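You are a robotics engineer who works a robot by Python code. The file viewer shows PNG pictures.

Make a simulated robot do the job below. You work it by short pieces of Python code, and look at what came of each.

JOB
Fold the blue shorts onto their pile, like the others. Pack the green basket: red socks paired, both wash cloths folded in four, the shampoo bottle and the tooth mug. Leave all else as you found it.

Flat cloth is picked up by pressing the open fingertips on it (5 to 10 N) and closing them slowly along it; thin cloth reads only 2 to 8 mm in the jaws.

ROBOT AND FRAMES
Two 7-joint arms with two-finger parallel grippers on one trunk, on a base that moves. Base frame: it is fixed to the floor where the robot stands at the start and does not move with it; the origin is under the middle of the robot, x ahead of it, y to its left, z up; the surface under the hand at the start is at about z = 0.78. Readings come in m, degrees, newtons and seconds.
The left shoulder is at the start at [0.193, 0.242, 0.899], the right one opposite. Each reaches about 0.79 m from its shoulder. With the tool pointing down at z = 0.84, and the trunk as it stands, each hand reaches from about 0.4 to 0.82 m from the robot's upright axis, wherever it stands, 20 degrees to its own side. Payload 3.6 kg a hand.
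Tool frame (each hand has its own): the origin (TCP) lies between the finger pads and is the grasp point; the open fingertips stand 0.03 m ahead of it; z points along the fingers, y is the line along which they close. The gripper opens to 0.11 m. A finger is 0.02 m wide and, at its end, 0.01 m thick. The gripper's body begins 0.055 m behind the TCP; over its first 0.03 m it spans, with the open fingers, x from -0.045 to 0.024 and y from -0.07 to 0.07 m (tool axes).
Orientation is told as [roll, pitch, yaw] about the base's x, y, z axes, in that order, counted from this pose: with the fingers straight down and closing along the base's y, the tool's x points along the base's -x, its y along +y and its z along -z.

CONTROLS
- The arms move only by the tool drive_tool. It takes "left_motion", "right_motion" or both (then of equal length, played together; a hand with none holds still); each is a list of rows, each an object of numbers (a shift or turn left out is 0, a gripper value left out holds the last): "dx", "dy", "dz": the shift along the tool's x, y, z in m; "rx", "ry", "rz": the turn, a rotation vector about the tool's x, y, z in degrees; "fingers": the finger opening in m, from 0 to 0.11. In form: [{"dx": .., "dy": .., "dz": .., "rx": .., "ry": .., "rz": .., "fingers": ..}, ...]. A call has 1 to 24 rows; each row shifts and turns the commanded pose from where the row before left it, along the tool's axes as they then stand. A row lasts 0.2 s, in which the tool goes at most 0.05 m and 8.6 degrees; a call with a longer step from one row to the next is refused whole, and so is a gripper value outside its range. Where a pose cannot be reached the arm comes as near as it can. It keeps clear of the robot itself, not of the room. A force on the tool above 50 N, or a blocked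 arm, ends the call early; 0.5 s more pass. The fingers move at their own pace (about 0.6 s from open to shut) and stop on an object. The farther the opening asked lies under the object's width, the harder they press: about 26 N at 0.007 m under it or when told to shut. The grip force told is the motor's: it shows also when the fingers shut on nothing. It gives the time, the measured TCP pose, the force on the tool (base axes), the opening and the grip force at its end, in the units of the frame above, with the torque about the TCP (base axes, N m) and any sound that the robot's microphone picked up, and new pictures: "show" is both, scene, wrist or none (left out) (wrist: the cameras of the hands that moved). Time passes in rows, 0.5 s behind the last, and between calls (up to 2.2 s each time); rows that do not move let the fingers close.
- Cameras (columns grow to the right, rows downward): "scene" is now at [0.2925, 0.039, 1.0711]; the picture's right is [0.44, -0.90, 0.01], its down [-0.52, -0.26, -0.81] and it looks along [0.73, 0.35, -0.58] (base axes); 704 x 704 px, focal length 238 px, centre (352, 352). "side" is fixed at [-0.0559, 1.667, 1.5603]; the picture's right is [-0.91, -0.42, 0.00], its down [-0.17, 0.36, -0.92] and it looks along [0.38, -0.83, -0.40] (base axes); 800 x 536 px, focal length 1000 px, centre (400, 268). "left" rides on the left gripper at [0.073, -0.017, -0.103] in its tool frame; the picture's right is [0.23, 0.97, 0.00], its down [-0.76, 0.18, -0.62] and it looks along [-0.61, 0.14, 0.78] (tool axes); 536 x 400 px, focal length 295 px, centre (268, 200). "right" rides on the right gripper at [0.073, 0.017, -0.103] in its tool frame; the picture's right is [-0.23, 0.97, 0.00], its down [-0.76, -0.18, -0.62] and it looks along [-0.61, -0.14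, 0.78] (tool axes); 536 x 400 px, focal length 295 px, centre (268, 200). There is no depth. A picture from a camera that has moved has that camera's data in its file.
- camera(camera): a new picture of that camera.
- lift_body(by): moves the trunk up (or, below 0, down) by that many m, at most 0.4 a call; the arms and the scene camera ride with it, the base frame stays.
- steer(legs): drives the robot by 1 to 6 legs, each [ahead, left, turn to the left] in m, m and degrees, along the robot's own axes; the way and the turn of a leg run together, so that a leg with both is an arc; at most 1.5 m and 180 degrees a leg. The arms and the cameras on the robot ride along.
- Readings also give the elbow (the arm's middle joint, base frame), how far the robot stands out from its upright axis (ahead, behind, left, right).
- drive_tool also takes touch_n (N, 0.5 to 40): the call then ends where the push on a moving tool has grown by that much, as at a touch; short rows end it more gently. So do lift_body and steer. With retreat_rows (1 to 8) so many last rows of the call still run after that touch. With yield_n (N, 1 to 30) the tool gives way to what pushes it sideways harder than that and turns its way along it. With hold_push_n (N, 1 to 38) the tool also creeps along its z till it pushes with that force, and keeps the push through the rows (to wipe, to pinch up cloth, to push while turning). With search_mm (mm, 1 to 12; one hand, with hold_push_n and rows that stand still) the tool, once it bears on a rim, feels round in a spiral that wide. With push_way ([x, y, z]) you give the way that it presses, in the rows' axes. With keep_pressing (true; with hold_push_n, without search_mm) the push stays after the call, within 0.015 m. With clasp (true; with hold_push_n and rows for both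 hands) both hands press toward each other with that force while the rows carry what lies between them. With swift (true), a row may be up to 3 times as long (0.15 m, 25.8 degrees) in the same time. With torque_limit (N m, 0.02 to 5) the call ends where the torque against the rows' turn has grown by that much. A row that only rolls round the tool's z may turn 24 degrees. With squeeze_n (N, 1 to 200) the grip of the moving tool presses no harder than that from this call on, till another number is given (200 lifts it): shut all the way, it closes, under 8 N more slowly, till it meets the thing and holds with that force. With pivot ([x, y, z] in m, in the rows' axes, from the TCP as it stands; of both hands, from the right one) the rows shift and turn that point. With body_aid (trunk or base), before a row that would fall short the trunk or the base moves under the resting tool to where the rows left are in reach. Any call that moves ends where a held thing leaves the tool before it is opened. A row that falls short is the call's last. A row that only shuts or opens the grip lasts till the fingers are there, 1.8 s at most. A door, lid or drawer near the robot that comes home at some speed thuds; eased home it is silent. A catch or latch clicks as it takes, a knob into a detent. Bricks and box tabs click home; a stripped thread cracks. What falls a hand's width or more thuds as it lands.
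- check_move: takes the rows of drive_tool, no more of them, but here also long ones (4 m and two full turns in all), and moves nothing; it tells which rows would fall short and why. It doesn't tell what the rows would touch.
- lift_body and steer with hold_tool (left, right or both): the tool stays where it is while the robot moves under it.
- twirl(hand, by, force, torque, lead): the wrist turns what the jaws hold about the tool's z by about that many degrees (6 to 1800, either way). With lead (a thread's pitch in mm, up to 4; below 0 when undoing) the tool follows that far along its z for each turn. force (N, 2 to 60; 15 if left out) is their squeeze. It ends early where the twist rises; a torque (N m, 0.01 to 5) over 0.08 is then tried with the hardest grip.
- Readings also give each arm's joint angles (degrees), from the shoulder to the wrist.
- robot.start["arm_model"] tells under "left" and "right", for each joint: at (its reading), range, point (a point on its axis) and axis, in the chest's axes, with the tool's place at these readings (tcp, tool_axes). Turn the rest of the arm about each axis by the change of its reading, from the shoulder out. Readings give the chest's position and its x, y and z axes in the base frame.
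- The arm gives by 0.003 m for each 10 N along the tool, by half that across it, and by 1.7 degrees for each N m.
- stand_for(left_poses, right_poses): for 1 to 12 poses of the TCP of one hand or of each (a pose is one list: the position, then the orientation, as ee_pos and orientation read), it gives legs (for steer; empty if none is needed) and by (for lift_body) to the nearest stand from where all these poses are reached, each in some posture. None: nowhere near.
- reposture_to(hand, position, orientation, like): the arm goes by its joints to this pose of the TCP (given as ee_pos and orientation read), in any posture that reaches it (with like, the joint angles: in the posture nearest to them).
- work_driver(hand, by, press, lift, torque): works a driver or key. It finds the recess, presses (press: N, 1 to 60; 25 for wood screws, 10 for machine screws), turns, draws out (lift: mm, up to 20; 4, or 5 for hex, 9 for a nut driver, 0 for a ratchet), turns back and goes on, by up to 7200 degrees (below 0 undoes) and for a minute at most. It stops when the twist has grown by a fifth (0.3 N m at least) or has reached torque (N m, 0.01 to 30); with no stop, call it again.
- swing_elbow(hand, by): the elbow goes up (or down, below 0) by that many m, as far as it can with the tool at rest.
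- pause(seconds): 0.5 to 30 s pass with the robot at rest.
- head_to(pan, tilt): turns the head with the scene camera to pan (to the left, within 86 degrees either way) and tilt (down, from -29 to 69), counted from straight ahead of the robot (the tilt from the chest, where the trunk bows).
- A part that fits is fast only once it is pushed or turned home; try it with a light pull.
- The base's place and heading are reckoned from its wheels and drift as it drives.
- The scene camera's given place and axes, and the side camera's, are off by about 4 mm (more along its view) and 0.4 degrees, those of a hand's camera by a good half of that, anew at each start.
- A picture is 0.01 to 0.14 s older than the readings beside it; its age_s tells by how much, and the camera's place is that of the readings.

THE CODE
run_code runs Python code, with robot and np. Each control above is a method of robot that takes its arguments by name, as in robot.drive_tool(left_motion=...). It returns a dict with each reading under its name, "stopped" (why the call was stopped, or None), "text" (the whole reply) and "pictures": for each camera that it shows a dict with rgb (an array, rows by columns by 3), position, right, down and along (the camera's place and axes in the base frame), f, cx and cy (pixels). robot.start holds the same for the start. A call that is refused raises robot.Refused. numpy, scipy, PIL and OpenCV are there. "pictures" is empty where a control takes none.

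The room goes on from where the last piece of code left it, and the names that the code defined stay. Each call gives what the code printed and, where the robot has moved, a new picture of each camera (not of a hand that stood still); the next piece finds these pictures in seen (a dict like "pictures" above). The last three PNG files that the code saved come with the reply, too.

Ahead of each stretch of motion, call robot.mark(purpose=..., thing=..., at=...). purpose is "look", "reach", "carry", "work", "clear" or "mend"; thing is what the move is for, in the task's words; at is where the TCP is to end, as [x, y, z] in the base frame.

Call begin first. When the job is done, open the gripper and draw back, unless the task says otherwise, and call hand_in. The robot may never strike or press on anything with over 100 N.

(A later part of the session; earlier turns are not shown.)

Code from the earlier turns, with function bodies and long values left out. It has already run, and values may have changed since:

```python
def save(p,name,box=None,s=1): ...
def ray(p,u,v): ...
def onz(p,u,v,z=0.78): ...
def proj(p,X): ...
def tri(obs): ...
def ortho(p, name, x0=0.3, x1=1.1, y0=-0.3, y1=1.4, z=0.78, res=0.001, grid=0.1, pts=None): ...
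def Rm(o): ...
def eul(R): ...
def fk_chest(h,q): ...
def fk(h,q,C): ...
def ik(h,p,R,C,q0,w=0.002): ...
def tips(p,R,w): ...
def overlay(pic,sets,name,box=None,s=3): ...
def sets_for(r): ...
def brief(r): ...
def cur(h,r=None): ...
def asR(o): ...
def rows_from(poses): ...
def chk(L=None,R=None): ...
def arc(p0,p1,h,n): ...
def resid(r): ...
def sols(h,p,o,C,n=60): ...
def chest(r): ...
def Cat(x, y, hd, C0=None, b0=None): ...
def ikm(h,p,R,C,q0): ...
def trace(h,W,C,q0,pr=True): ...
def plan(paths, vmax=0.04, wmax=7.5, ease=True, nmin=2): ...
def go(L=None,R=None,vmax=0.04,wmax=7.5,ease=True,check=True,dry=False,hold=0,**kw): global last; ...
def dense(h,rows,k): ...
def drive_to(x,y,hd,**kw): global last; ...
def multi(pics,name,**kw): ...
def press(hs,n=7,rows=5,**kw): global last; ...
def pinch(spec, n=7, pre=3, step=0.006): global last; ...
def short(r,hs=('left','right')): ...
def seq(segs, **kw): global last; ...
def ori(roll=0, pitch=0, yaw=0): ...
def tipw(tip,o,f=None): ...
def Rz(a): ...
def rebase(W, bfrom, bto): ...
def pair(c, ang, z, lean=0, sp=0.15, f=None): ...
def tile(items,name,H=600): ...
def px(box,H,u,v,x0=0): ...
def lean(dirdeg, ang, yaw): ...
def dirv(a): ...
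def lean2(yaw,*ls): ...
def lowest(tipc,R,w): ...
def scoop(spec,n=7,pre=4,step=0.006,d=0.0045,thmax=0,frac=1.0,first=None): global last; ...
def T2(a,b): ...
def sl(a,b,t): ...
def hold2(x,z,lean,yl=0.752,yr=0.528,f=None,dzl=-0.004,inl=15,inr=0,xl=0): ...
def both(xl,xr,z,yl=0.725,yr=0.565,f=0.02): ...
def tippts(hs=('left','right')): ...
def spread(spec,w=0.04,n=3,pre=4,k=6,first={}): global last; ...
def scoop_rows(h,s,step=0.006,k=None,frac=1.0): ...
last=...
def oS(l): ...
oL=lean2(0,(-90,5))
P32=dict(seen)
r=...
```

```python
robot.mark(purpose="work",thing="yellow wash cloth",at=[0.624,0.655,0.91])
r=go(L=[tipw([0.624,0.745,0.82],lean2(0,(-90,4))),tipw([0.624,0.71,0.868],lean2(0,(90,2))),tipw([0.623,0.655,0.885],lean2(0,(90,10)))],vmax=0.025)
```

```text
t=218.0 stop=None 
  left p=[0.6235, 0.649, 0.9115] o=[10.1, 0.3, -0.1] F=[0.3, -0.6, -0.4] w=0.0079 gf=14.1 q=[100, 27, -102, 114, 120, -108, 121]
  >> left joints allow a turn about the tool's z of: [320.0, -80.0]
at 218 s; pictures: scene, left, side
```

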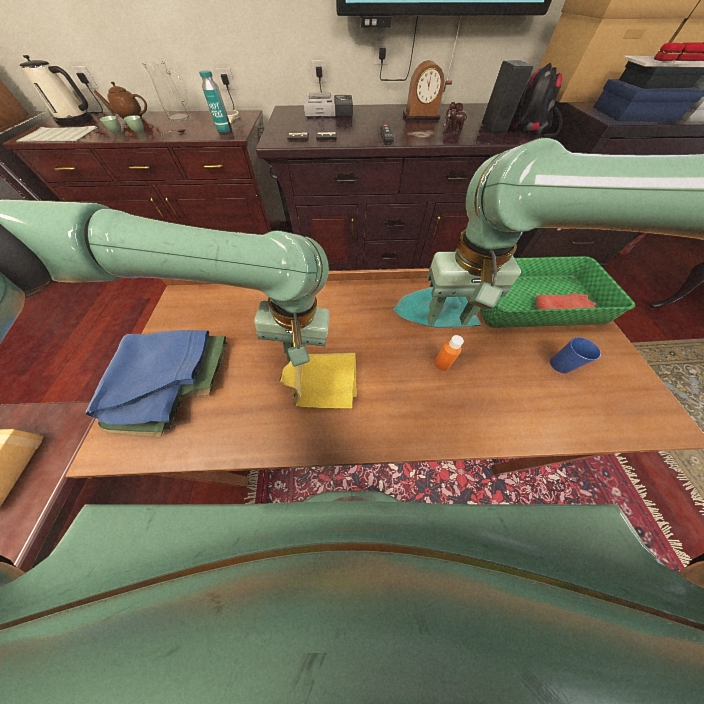

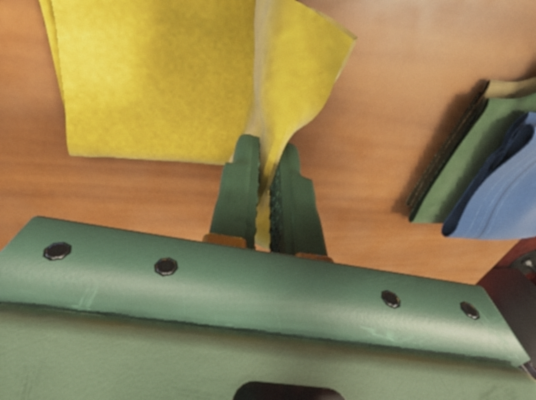

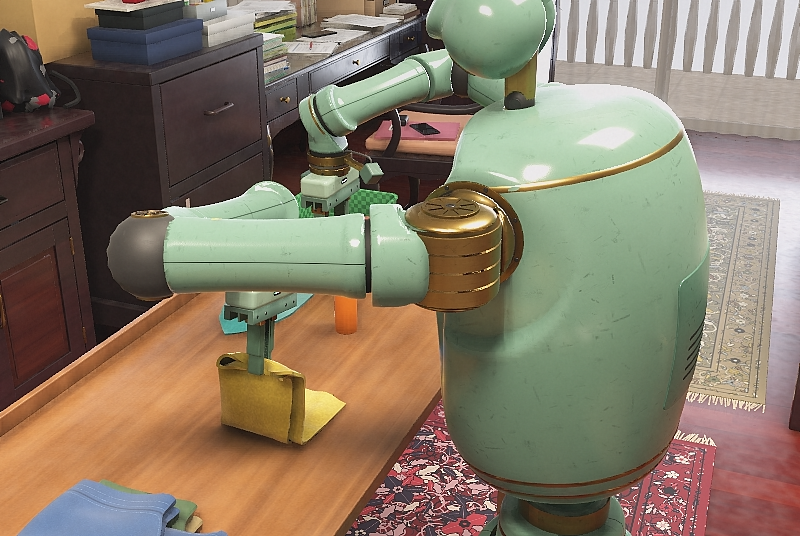

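```python
robot.mark(purpose="work",thing="yellow wash cloth",at=[0.623,0.553,0.832])
r=go(L=[tipw([0.623,0.60,0.865],lean2(0,(90,18))),tipw([0.622,0.566,0.805],lean2(0,(90,25)))],R=[([0.657,0.325,0.98],[0,0,0]),([0.657,0.31,0.98],[0,0,0])],vmax=0.025)
```

```text
t=219.7 stop=None 
  left p=[0.6215, 0.5535, 0.8319] o=[25.1, 0.2, 0.2] F=[0.6, -1.5, 0.0] w=0.0079 gf=14.1 q=[94, -3, -113, 86, 123, -113, 128]
  right p=[0.6574, 0.3102, 0.9797] o=[-0.1, 0.3, 0.0] F=[-0.1, 0.3, -0.2] w=0.0500 gf=0.0 q=[110, 52, -101, 116, 126, -102, 95]
  >> left joints allow a turn about the tool's z of: [320.0, -70.0]
  >> right joints allow a turn about the tool's z of: [100.0, -300.0]
at 220 s; pictures: scene, right, left, side
```

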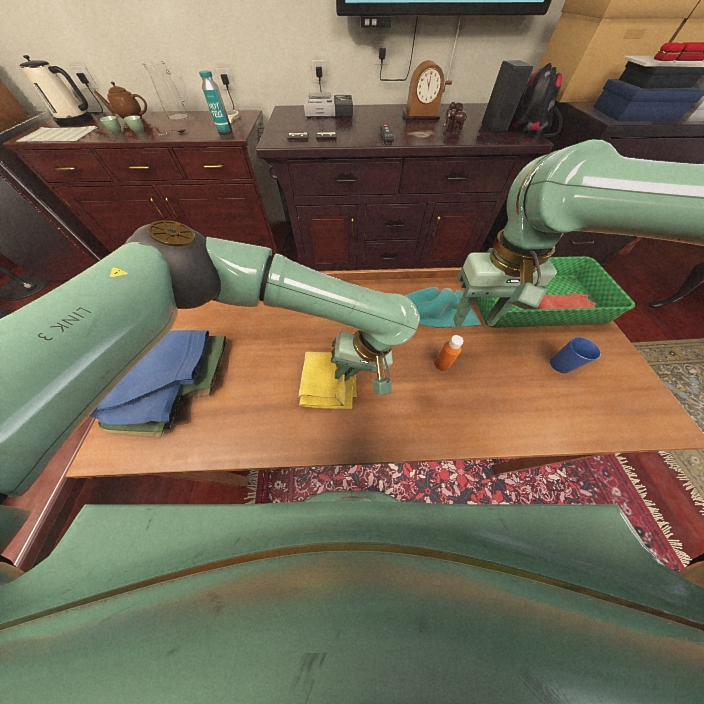

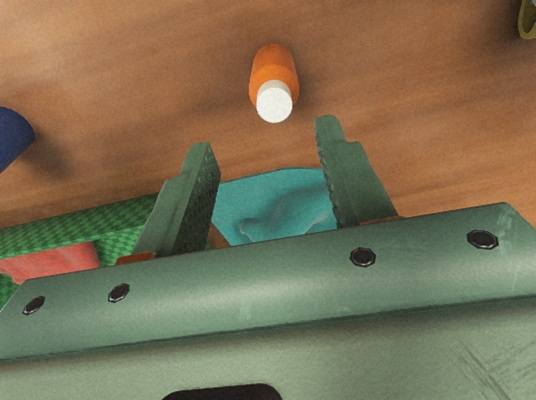

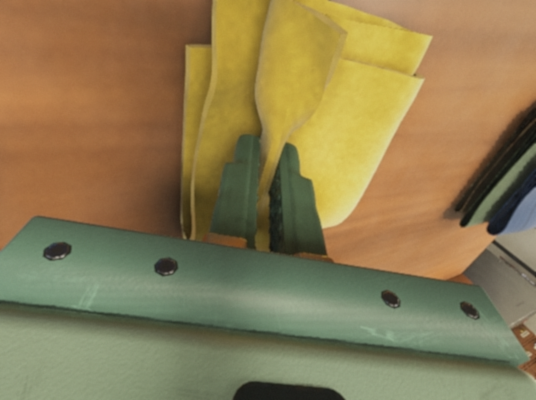

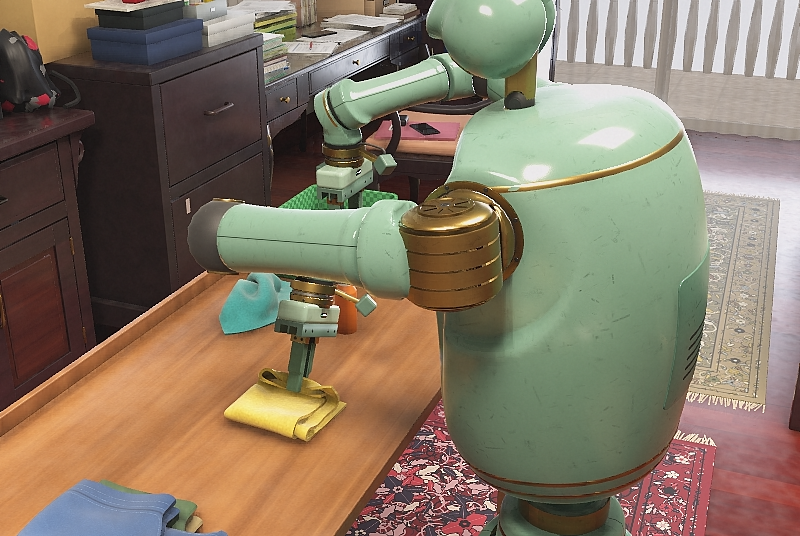

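```python
print(short(last) if False else '')
print(last['text'])
pics={c:robot.camera(camera=c)['pictures'][c] for c in ['scene','side','left','right']}
save(pics['left'],'l.png')
save(pics['scene'],'s.png')
save(pics['right'],'r.png')
```

```text
time_s: 219.7
left_ee_pos: [0.6215, 0.5535, 0.8319]
left_orientation: [25.1, 0.2, 0.2]
left_force: [0.6, -1.5, 0.0]
left_torque: [0.13, 0.05, 0.02]
left_grip_width: 0.0079
left_finger_force: 14.1
left_joint angles: [93.9, -2.6, -112.7, 86.3, 122.6, -112.9, 127.9]
left_elbow: [0.5971, 0.7381, 1.1119]
right_ee_pos: [0.6574, 0.3102, 0.9797]
right_orientation: [-0.1, 0.3, 0.0]
right_force: [-0.1, 0.3, -0.2]
right_torque: [-0.03, -0.01, 0.0]
right_grip_width: 0.05
right_finger_force: 0.0
right_joint angles: [110.1, 52.1, -100.8, 116.3, 126.4, -102.5, 95.4]
right_elbow: [0.504, 0.066, 1.188]
left joints allow a turn about the tool's z of: [320.0, -70.0]
right joints allow a turn about the tool's z of: [100.0, -300.0]
trunk travel left (down, up): [-0.272, 0.491]
robot x, y, heading: [0.2114, 0.5371, 0.2]
stands out: [0.5, 0.32, 0.3, 0.54]
chest position: [0.2712, 0.5359, 1.1654]
chest axes: [[0.9848, 0.0038, -0.1738], [-0.0039, 1.0, 0.0001], [0.1738, 0.0005, 0.9848]]
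head pan, tilt: [-0.1, 58.0]
at 220 s; pictures: l.png, s.png, r.png
```

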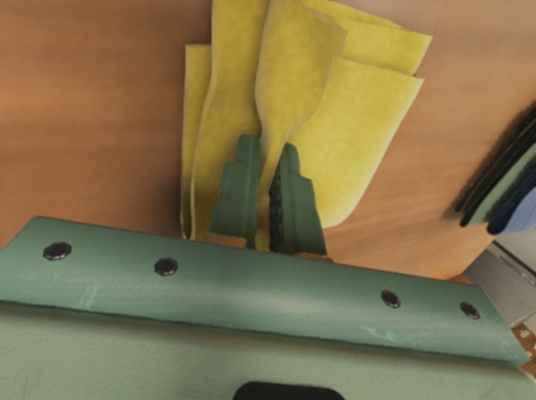

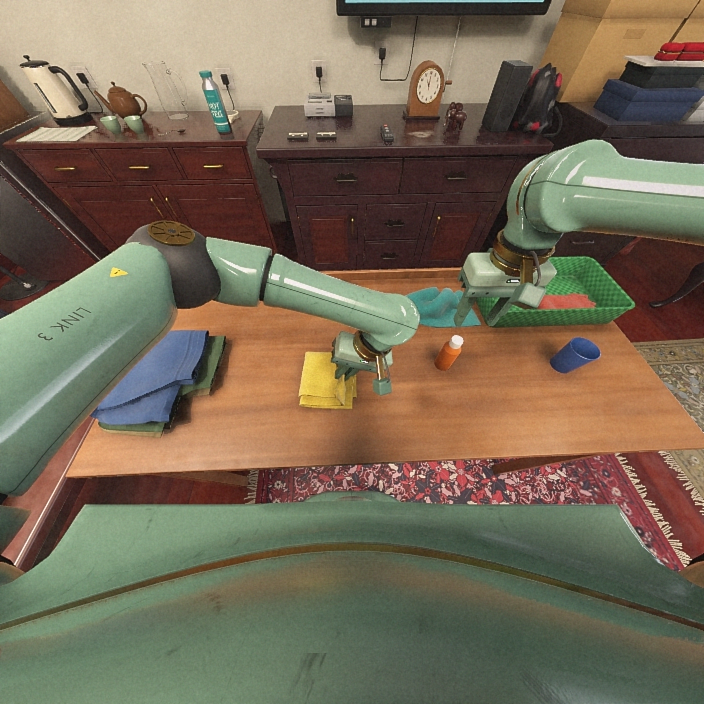

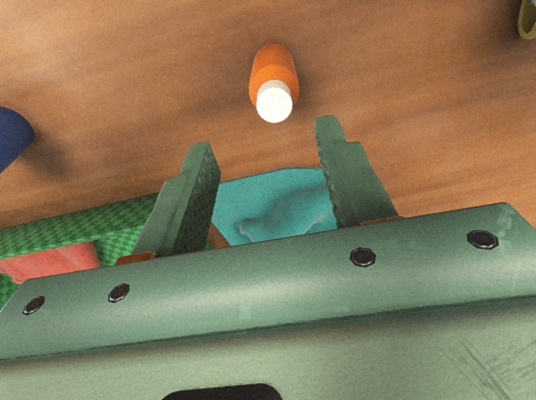

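```python
tile([(pics['scene'],(280,320,420,430)),(pics['left'],(150,0,460,260))],'a.png',H=620)
p=pics['side']; u,v=proj(p,[0.62,0.6,0.8]); print(u,v)
save(p,'b.png',(int(u-110),int(v-90),int(u+110),int(v+60)),4)
```

```text
282.3665707298015 405.73991642375347
at 220 s; pictures: a.png, b.png
```

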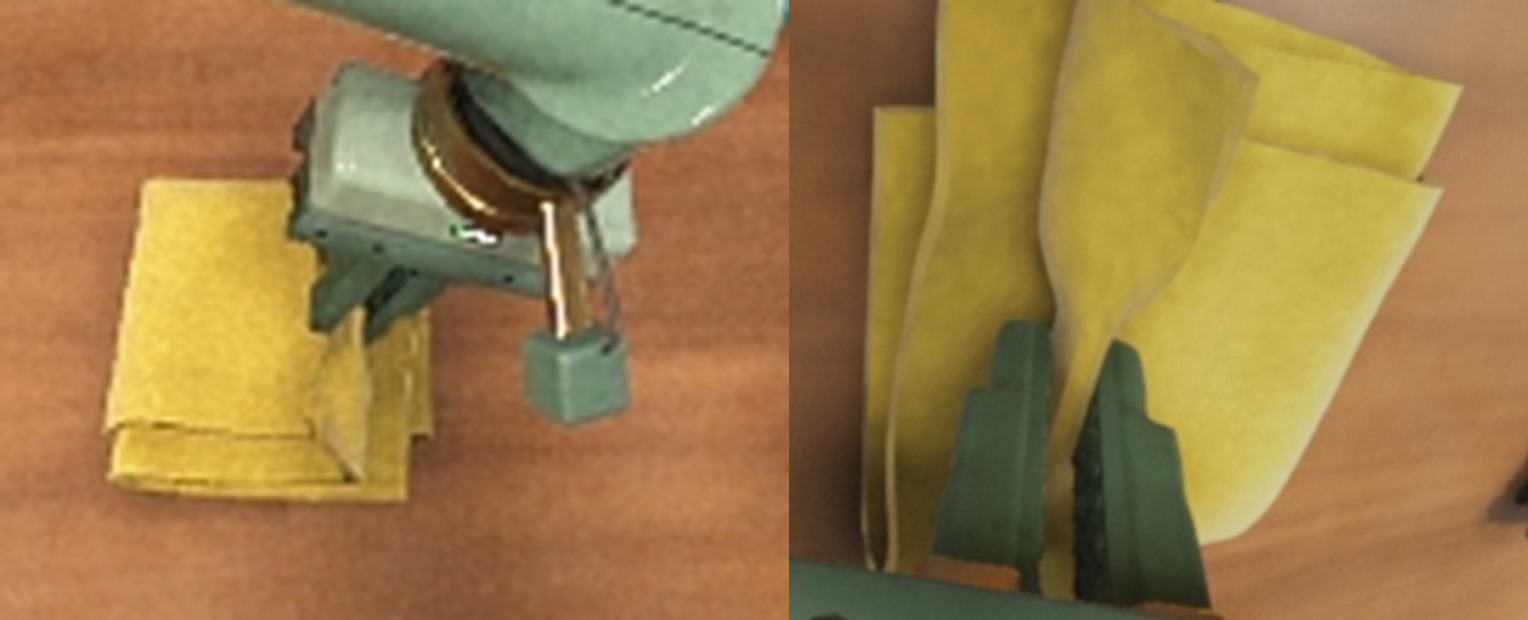

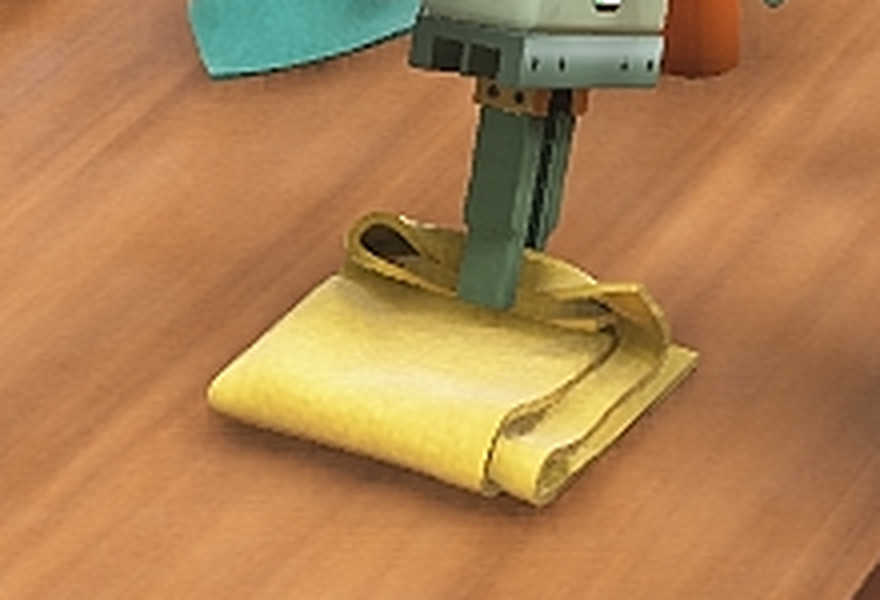

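```python
robot.mark(purpose='clear',thing='yellow wash cloth',at=[0.622,0.54,0.838])
p,R=cur('left'); rear=p+0.03*R[:,2]+R[:,1]*0.004   # inner edge of the +y fingertip
print(rear)
def at_rear(rear,R,w): return (rear-R[:,1]*w/2-0.03*R[:,2],R,w)
W1=at_rear(rear+[0,0,0.001],lean2(0,(90,12)),0.03)
W2=at_rear(rear+[0,-0.002,0.002],lean2(0,(90,3)),0.065)
r=seq([(3,{'left':W1}),(3,{'left':W2})])
```

```text
[0.62135403 0.56984785 0.80642989]
t=221.2 stop=None 
  left p=[0.6219, 0.5344, 0.8372] o=[3.2, -0.3, -0.1] F=[-0.1, 0.0, -0.2] w=0.0648 gf=0.1 q=[87, 10, -101, 98, 106, -99, 120]
  >> left joints allow a turn about the tool's z of: [300.0, -80.0]
at 221 s; pictures: scene, left, side
```

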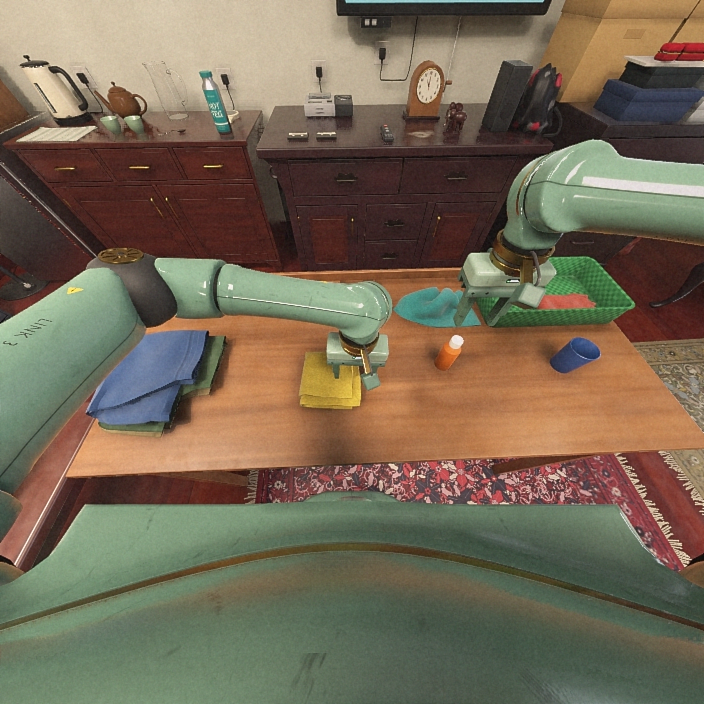

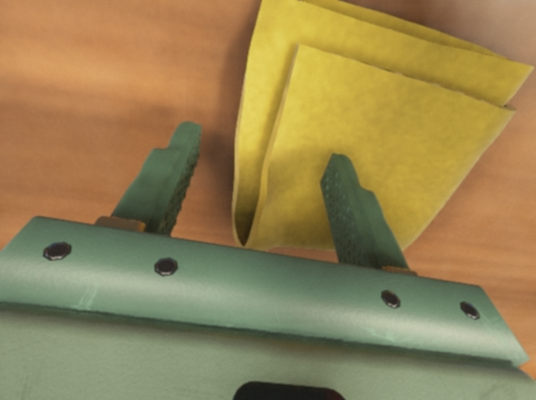

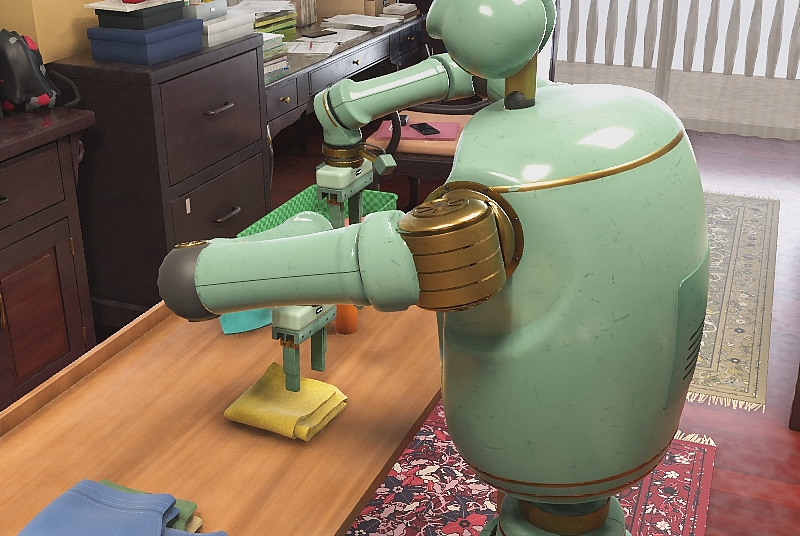

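```python
P=dict(seen)
multi([P['scene'],P['left'],P['side']],'a.png',x0=0.50,x1=0.74,y0=0.47,y1=0.71,res=0.0005,grid=0.02,z=0.797)
p=P['side']; u,v=proj(p,[0.62,0.6,0.8])
save(p,'b.png',(int(u-110),int(v-90),int(u+110),int(v+60)),4)
```

```text
at 221 s; pictures: a.png, b.png
```

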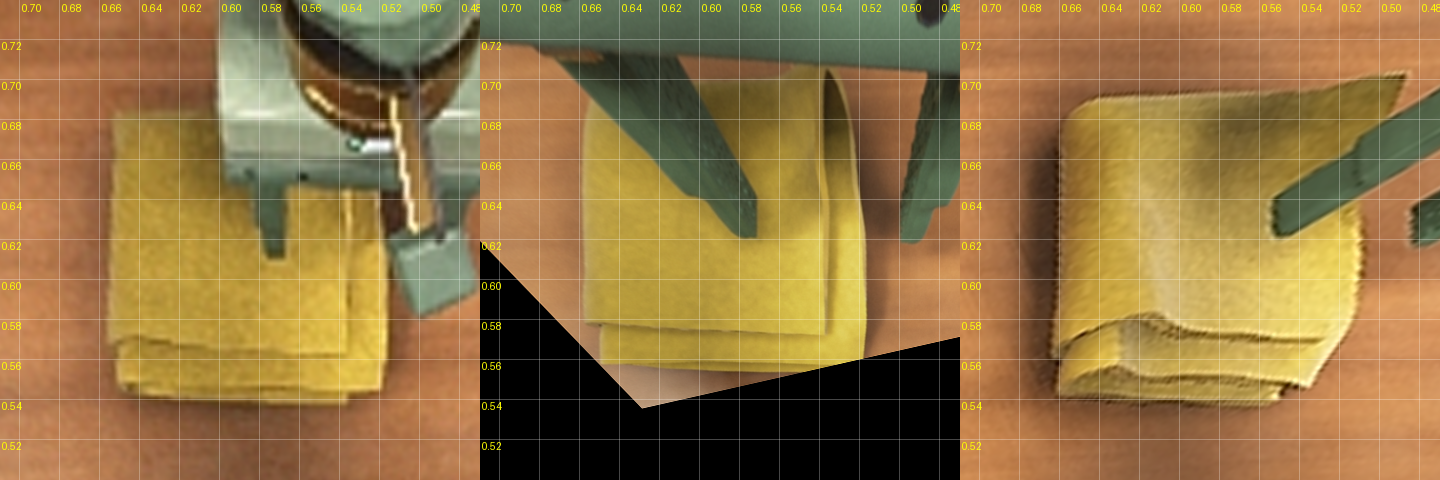

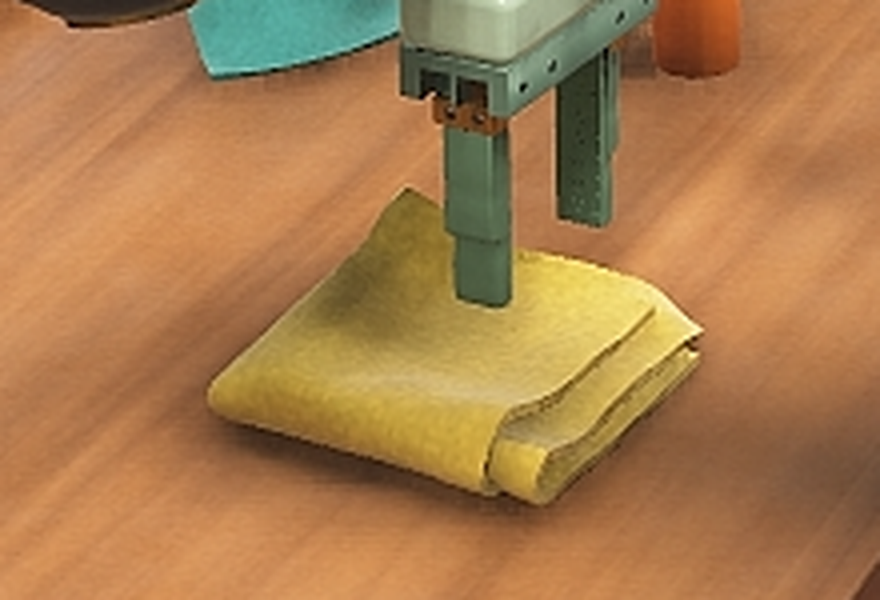

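```python
for ln in (12,8,5):
    Rr=lean2(0,(-90,ln))
    print(ln)
    chk(L=[tipw([0.622,0.56,0.88],lean2(0)),tipw([0.64,0.88,0.98],lean2(-60))],R=[tipw([0.62,0.45,0.93],Rr),tipw([0.62,0.65,0.83],Rr)])
    chk(L=[tipw([0.622,0.56,0.88],lean2(0)),tipw([0.64,0.88,0.98],lean2(-60)),tipw([0.64,0.88,0.98],lean2(-60))],R=[tipw([0.62,0.45,0.93],Rr),tipw([0.62,0.65,0.83],Rr),tipw([0.62,0.65,0.788],Rr)])
```

```text
12
right hand would fall short: row 1, 2 (row 1: the arm would meet the other arm; short by 0.014 m and 1.0 degrees; the last pose is in reach with the trunk moved by -0.2 m; with body_aid the robot looks for a place from which the rows are in reach)
right hand would fall short: row 1, 2 (row 1: the arm would meet the other arm; short by 0.014 m and 1.0 degrees; the last pose is in reach with the trunk moved by -0.25 m; with body_aid the robot looks for a place from which the rows are in reach)
8
every row is in reach
every row is in reach
5
every row is in reach
every row is in reach
at 221 s; pictures: scene, side
```

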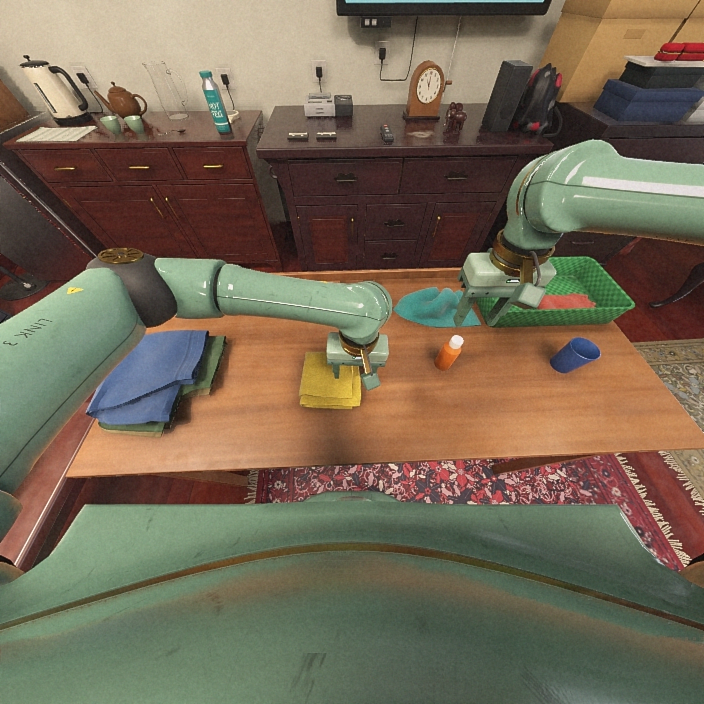

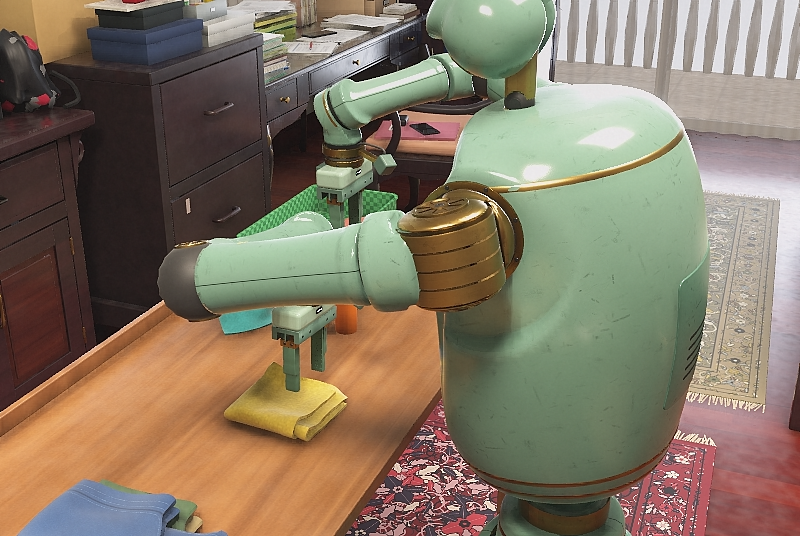

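```python
Rr=lean2(0,(-90,11))
robot.mark(purpose='clear',thing='yellow wash cloth',at=[0.66,0.88,1.0])
robot.mark(purpose='reach',thing='yellow wash cloth (folded)',at=[0.618,0.655,0.865])
r=go(L=[tipw([0.622,0.545,0.86],lean2(0),0.055),tipw([0.635,0.72,0.94],lean2(-30),0.05),tipw([0.66,0.88,0.97],lean2(-80),0.05)],
     R=[tipw([0.65,0.33,0.95],lean2(0),0.05),tipw([0.63,0.47,0.92],lean2(0,(-90,4)),0.06),tipw([0.618,0.652,0.835],Rr,0.062)],vmax=0.04)
if r:
    P={c:robot.camera(camera=c)['pictures'][c] for c in ['scene','side','right']}
    multi([P['scene'],P['right'],P['side']],'a.png',x0=0.50,x1=0.74,y0=0.47,y1=0.71,res=0.0005,grid=0.02,z=0.792,pts=tippts(['right']))
```

```text
t=224.6 stop=None 
  left p=[0.661, 0.8805, 0.9988] o=[-0.3, 0.0, -80.1] F=[-0.2, 0.1, -0.2] w=0.0508 gf=0.1 q=[91, 67, -74, 111, 132, -122, 5]
  right p=[0.6176, 0.6569, 0.8647] o=[-10.9, 0.1, -0.1] F=[0.0, 0.1, -0.2] w=0.0619 gf=0.0 q=[97, -18, -109, 69, 124, -100, 118]
  >> left joints allow a turn about the tool's z of: [200.0, -170.0]
  >> right joints allow a turn about the tool's z of: [60.0, -310.0]
at 225 s; pictures: scene, right, left, side, a.png
```

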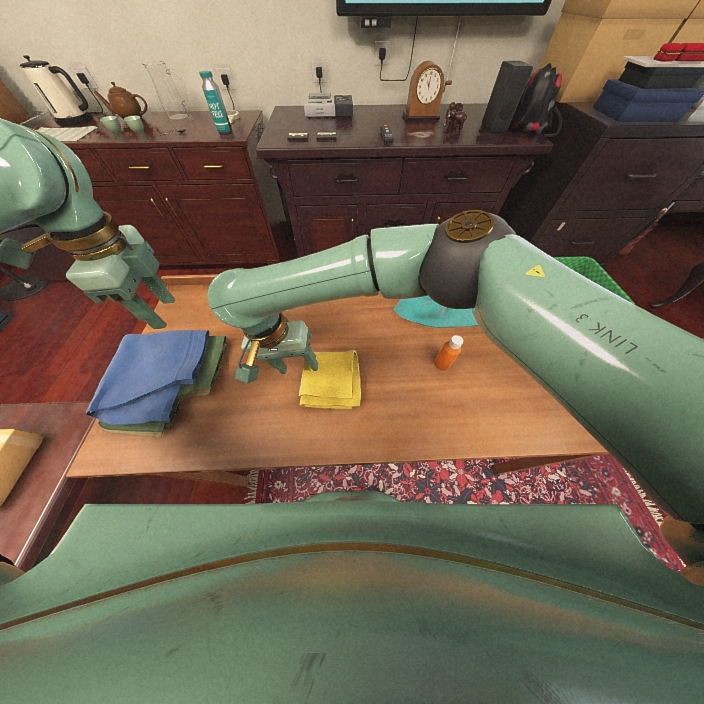

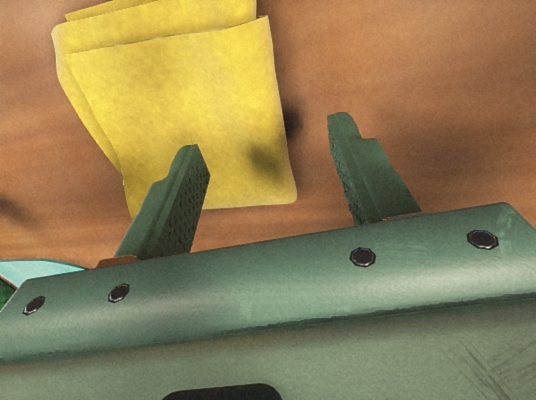

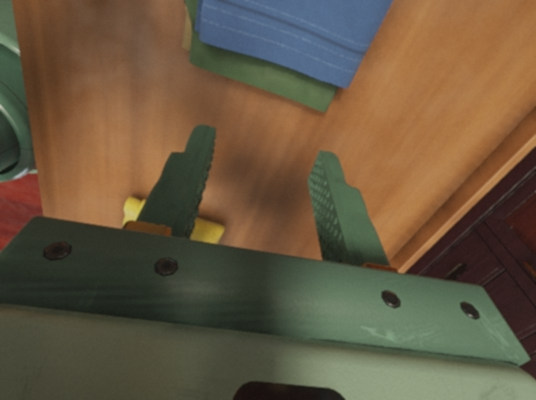

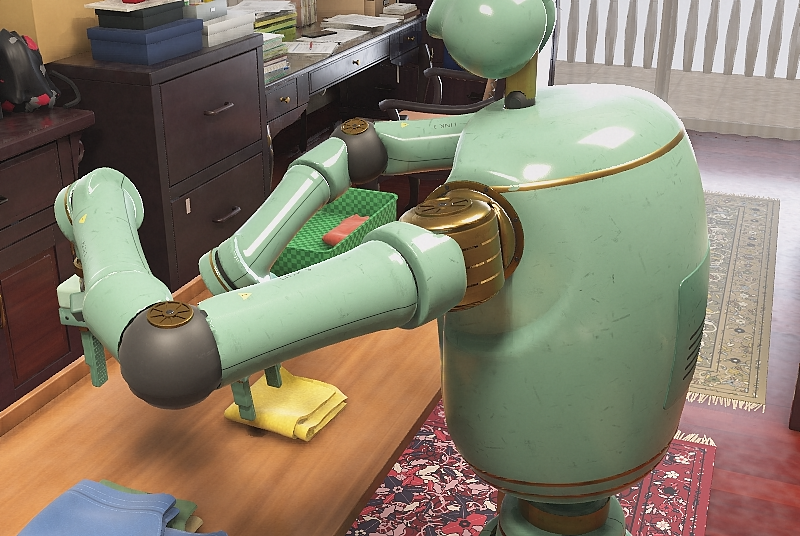

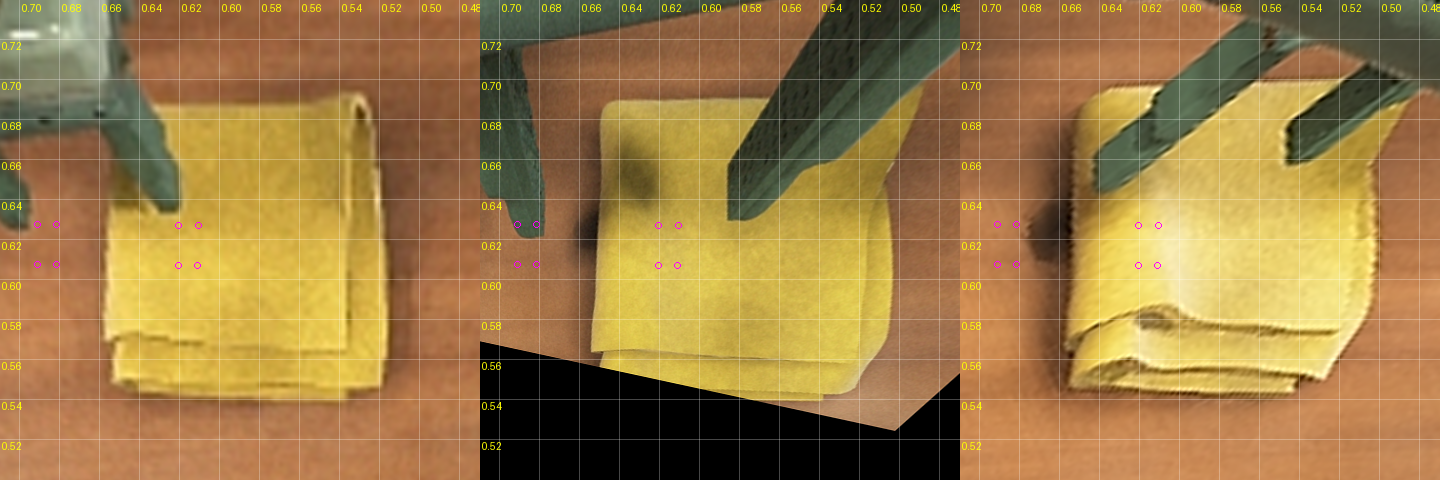

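```python
robot.mark(purpose='reach',thing='yellow wash cloth (folded)',at=[0.62,0.655,0.819])
r=go(R=[tipw([0.62,0.649,0.792],Rr,0.062)],vmax=0.02)
robot.mark(purpose='work',thing='yellow wash cloth (folded)',at=[0.62,0.627,0.817])
r=scoop({'right':-1},n=7,pre=3)
P={c:robot.camera(camera=c)['pictures'][c] for c in ['scene','side','right']}
u,v=proj(P['side'],[0.62,0.6,0.8]);u2,v2=proj(P['scene'],[0.62,0.6,0.8])
tile([(P['side'],(int(u-90),int(v-80),int(u+90),int(v+60))),(P['scene'],(int(u2-60),int(v2-50),int(u2+60),int(v2+50)))],'a.png')
```

```text
t=225.7 stop=None 
  right p=[0.6198, 0.6557, 0.8219] o=[-11.0, -0.2, -0.1] F=[-0.1, 0.3, 0.5] w=0.0619 gf=0.0 q=[91, -19, -112, 65, 119, -96, 116]
  >> right joints allow a turn about the tool's z of: [60.0, -300.0]
t=229.3 stop=None 
  right p=[0.6202, 0.6288, 0.8224] o=[-11.0, -0.2, -0.1] F=[-0.6, 1.7, 8.6] w=0.0097 gf=25.5 q=[93, -14, -112, 72, 118, -95, 117]
  >> left_mean force: [-0.15, 0.05, -0.4]
  >> right_mean force: [-0.85, 2.41, 9.18]
  >> right joints allow a turn about the tool's z of: [60.0, -300.0]
at 229 s; pictures: scene, right, side, a.png
```

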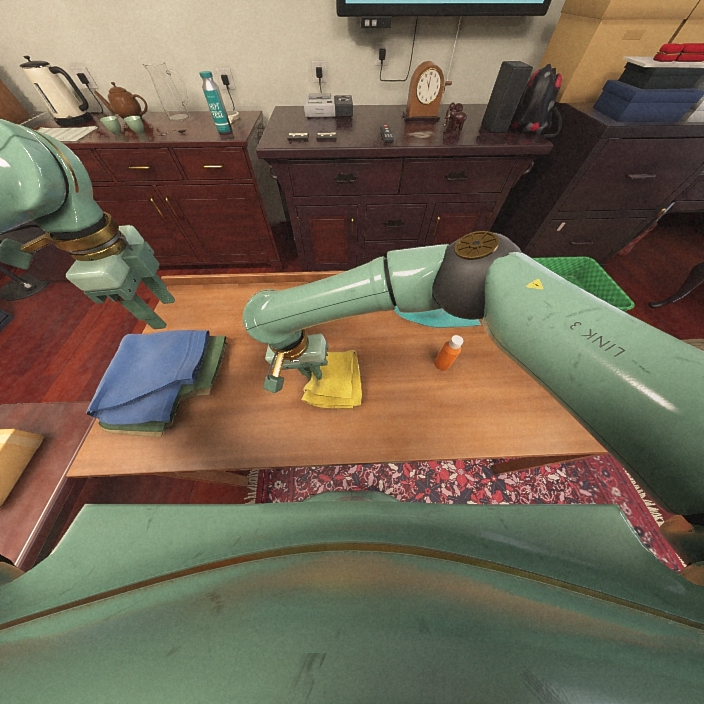

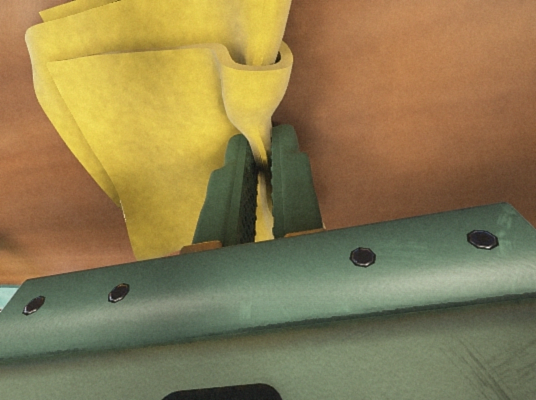

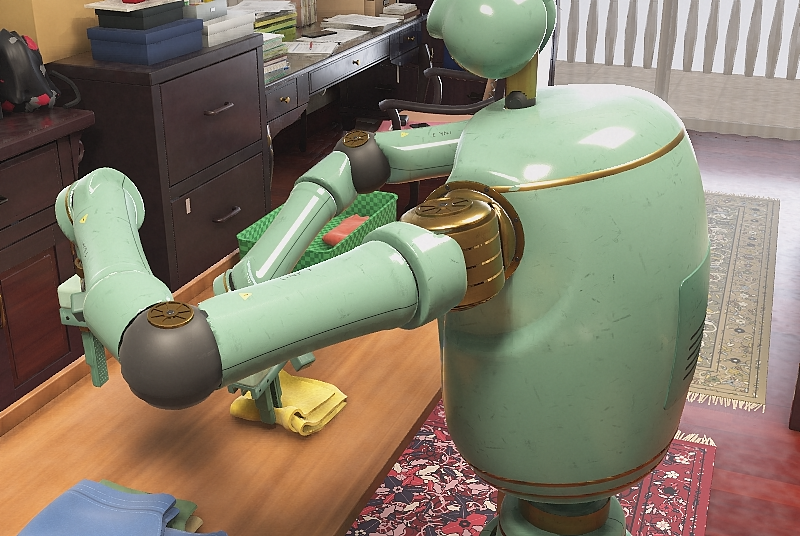

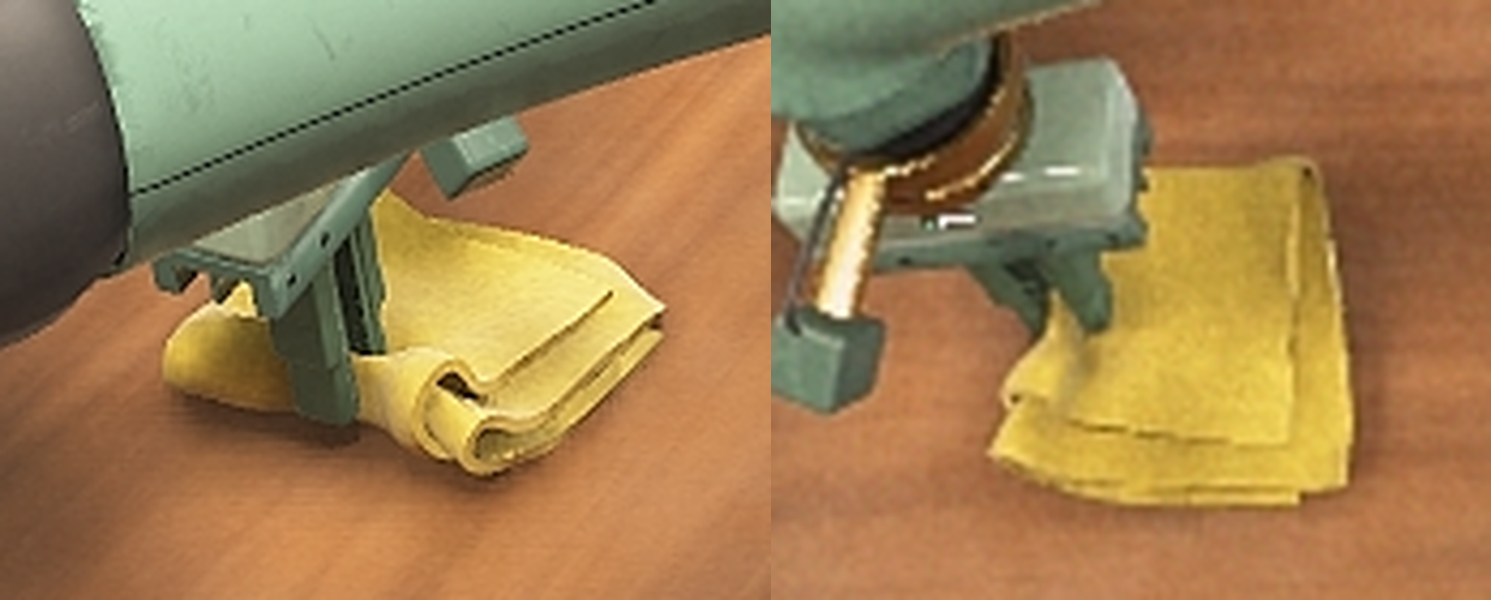

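```python
robot.mark(purpose='carry',thing='yellow wash cloth (folded)',at=[0.62,0.60,0.885])
r=go(R=[tipw([0.62,0.618,0.815],Rr),tipw([0.62,0.598,0.855],lean2(0,(-90,8)))],vmax=0.02)
P={c:robot.camera(camera=c)['pictures'][c] for c in ['scene','side','right']}
u,v=proj(P['side'],[0.62,0.6,0.83]);u2,v2=proj(P['scene'],[0.62,0.6,0.83])
tile([(P['side'],(int(u-90),int(v-80),int(u+90),int(v+60))),(P['scene'],(int(u2-60),int(v2-50),int(u2+60),int(v2+50)))],'a.png')
```

```text
t=230.7 stop=None 
  right p=[0.6207, 0.6014, 0.8823] o=[-8.2, 0.0, 0.1] F=[0.0, 0.1, -0.6] w=0.0090 gf=23.2 q=[101, -6, -108, 86, 122, -96, 120]
  >> right joints allow a turn about the tool's z of: [80.0, -320.0]
at 231 s; pictures: scene, right, side, a.png
```

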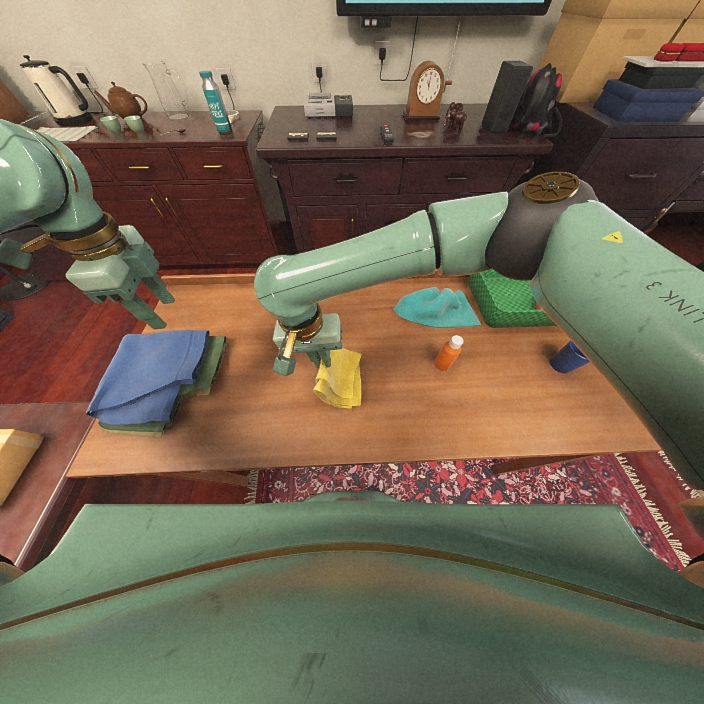

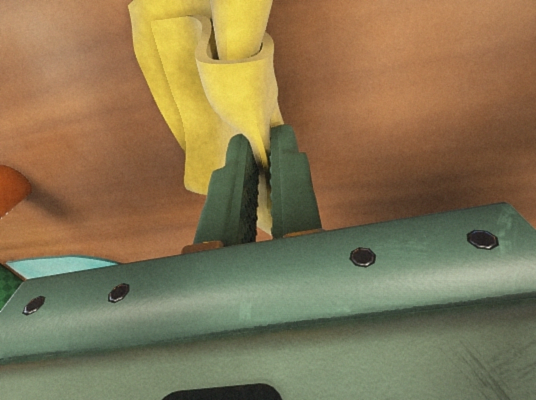

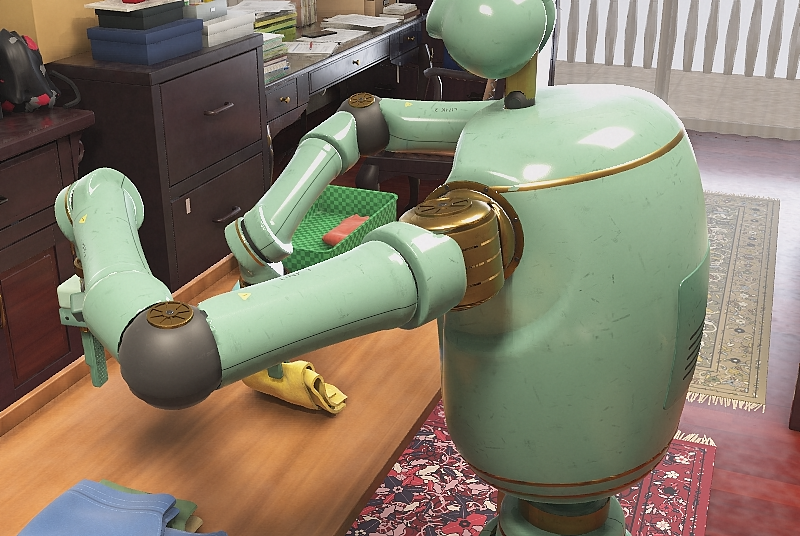

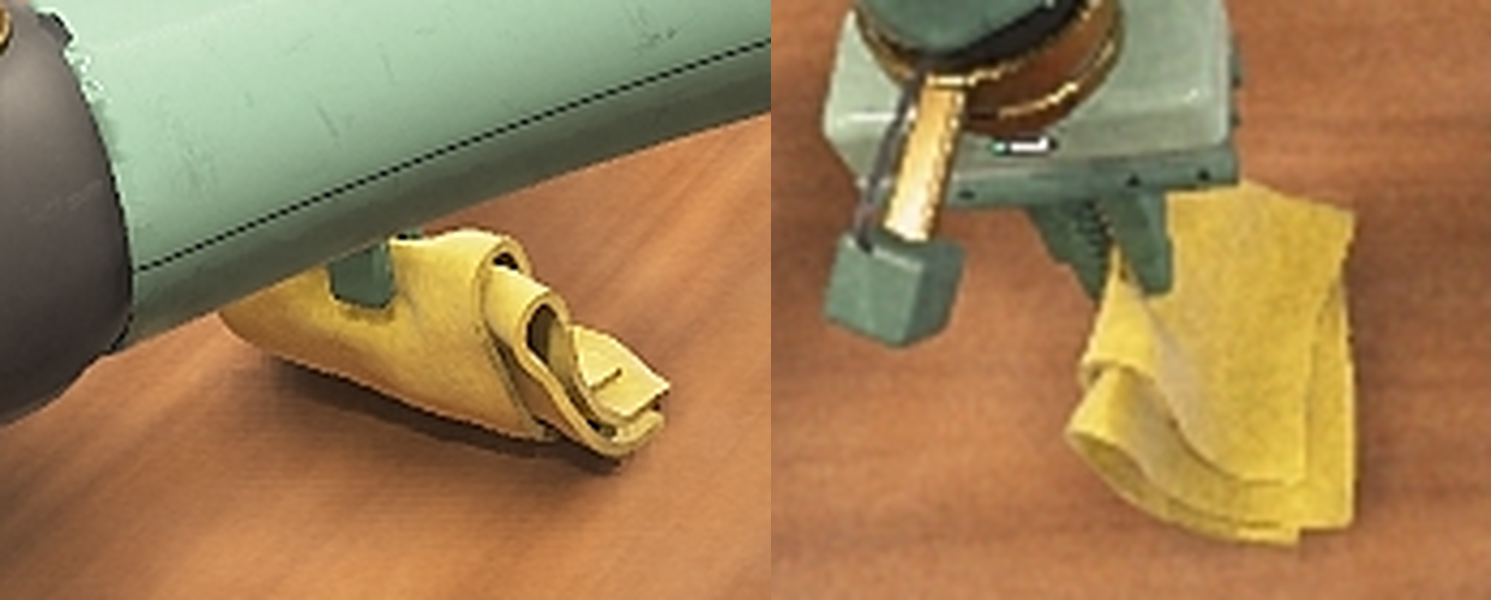

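```python
robot.mark(purpose='carry',thing='yellow wash cloth (folded)',at=[0.85,0.10,1.03])
r=go(R=[tipw([0.625,0.57,0.91],lean2(3,(-90,4))),tipw([0.68,0.50,0.985],lean2(35,(0,5))),tipw([0.81,0.345,1.0],lean2(92,(0,15)))],vmax=0.035)
if r:
    r=drive_to(0.255,0.30,0)
    P={c:robot.camera(camera=c)['pictures'][c] for c in ['scene','side','right']}
    c=cur('right')[0]
    u,v=proj(P['side'],c-[0,0,0.08]);u2,v2=proj(P['scene'],c-[0,0,0.08])
    tile([(P['side'],(int(u-90),int(v-80),int(u+90),int(v+100))),(P['scene'],(int(u2-90),int(v2-70),int(u2+90),int(v2+80)))],'a.png')
```

```text
t=234.1 stop=None 
  right p=[0.8026, 0.3439, 1.0279] o=[-14.7, 0.3, 92.0] F=[-0.3, 0.2, -0.4] w=0.0086 gf=23.1 q=[95, 36, -74, 89, 112, -115, -2]
  >> right joints allow a turn about the tool's z of: [180.0, -190.0]
t=236.2 stop=None 
  left p=[0.7059, 0.644, 0.9989] o=[-0.3, 0.1, -80.4] F=[0.0, 0.0, -0.3] w=0.0508 gf=0.0 q=[91, 67, -74, 112, 132, -122, 6]
  right p=[0.8447, 0.1072, 1.0276] o=[-14.7, 0.3, 91.5] F=[-0.4, 0.2, -0.4] w=0.0086 gf=22.9 q=[95, 36, -74, 89, 112, -115, -2]
  base [0.2513, 0.3071, -0.1]
at 236 s; pictures: scene, right, left, side, a.png
```

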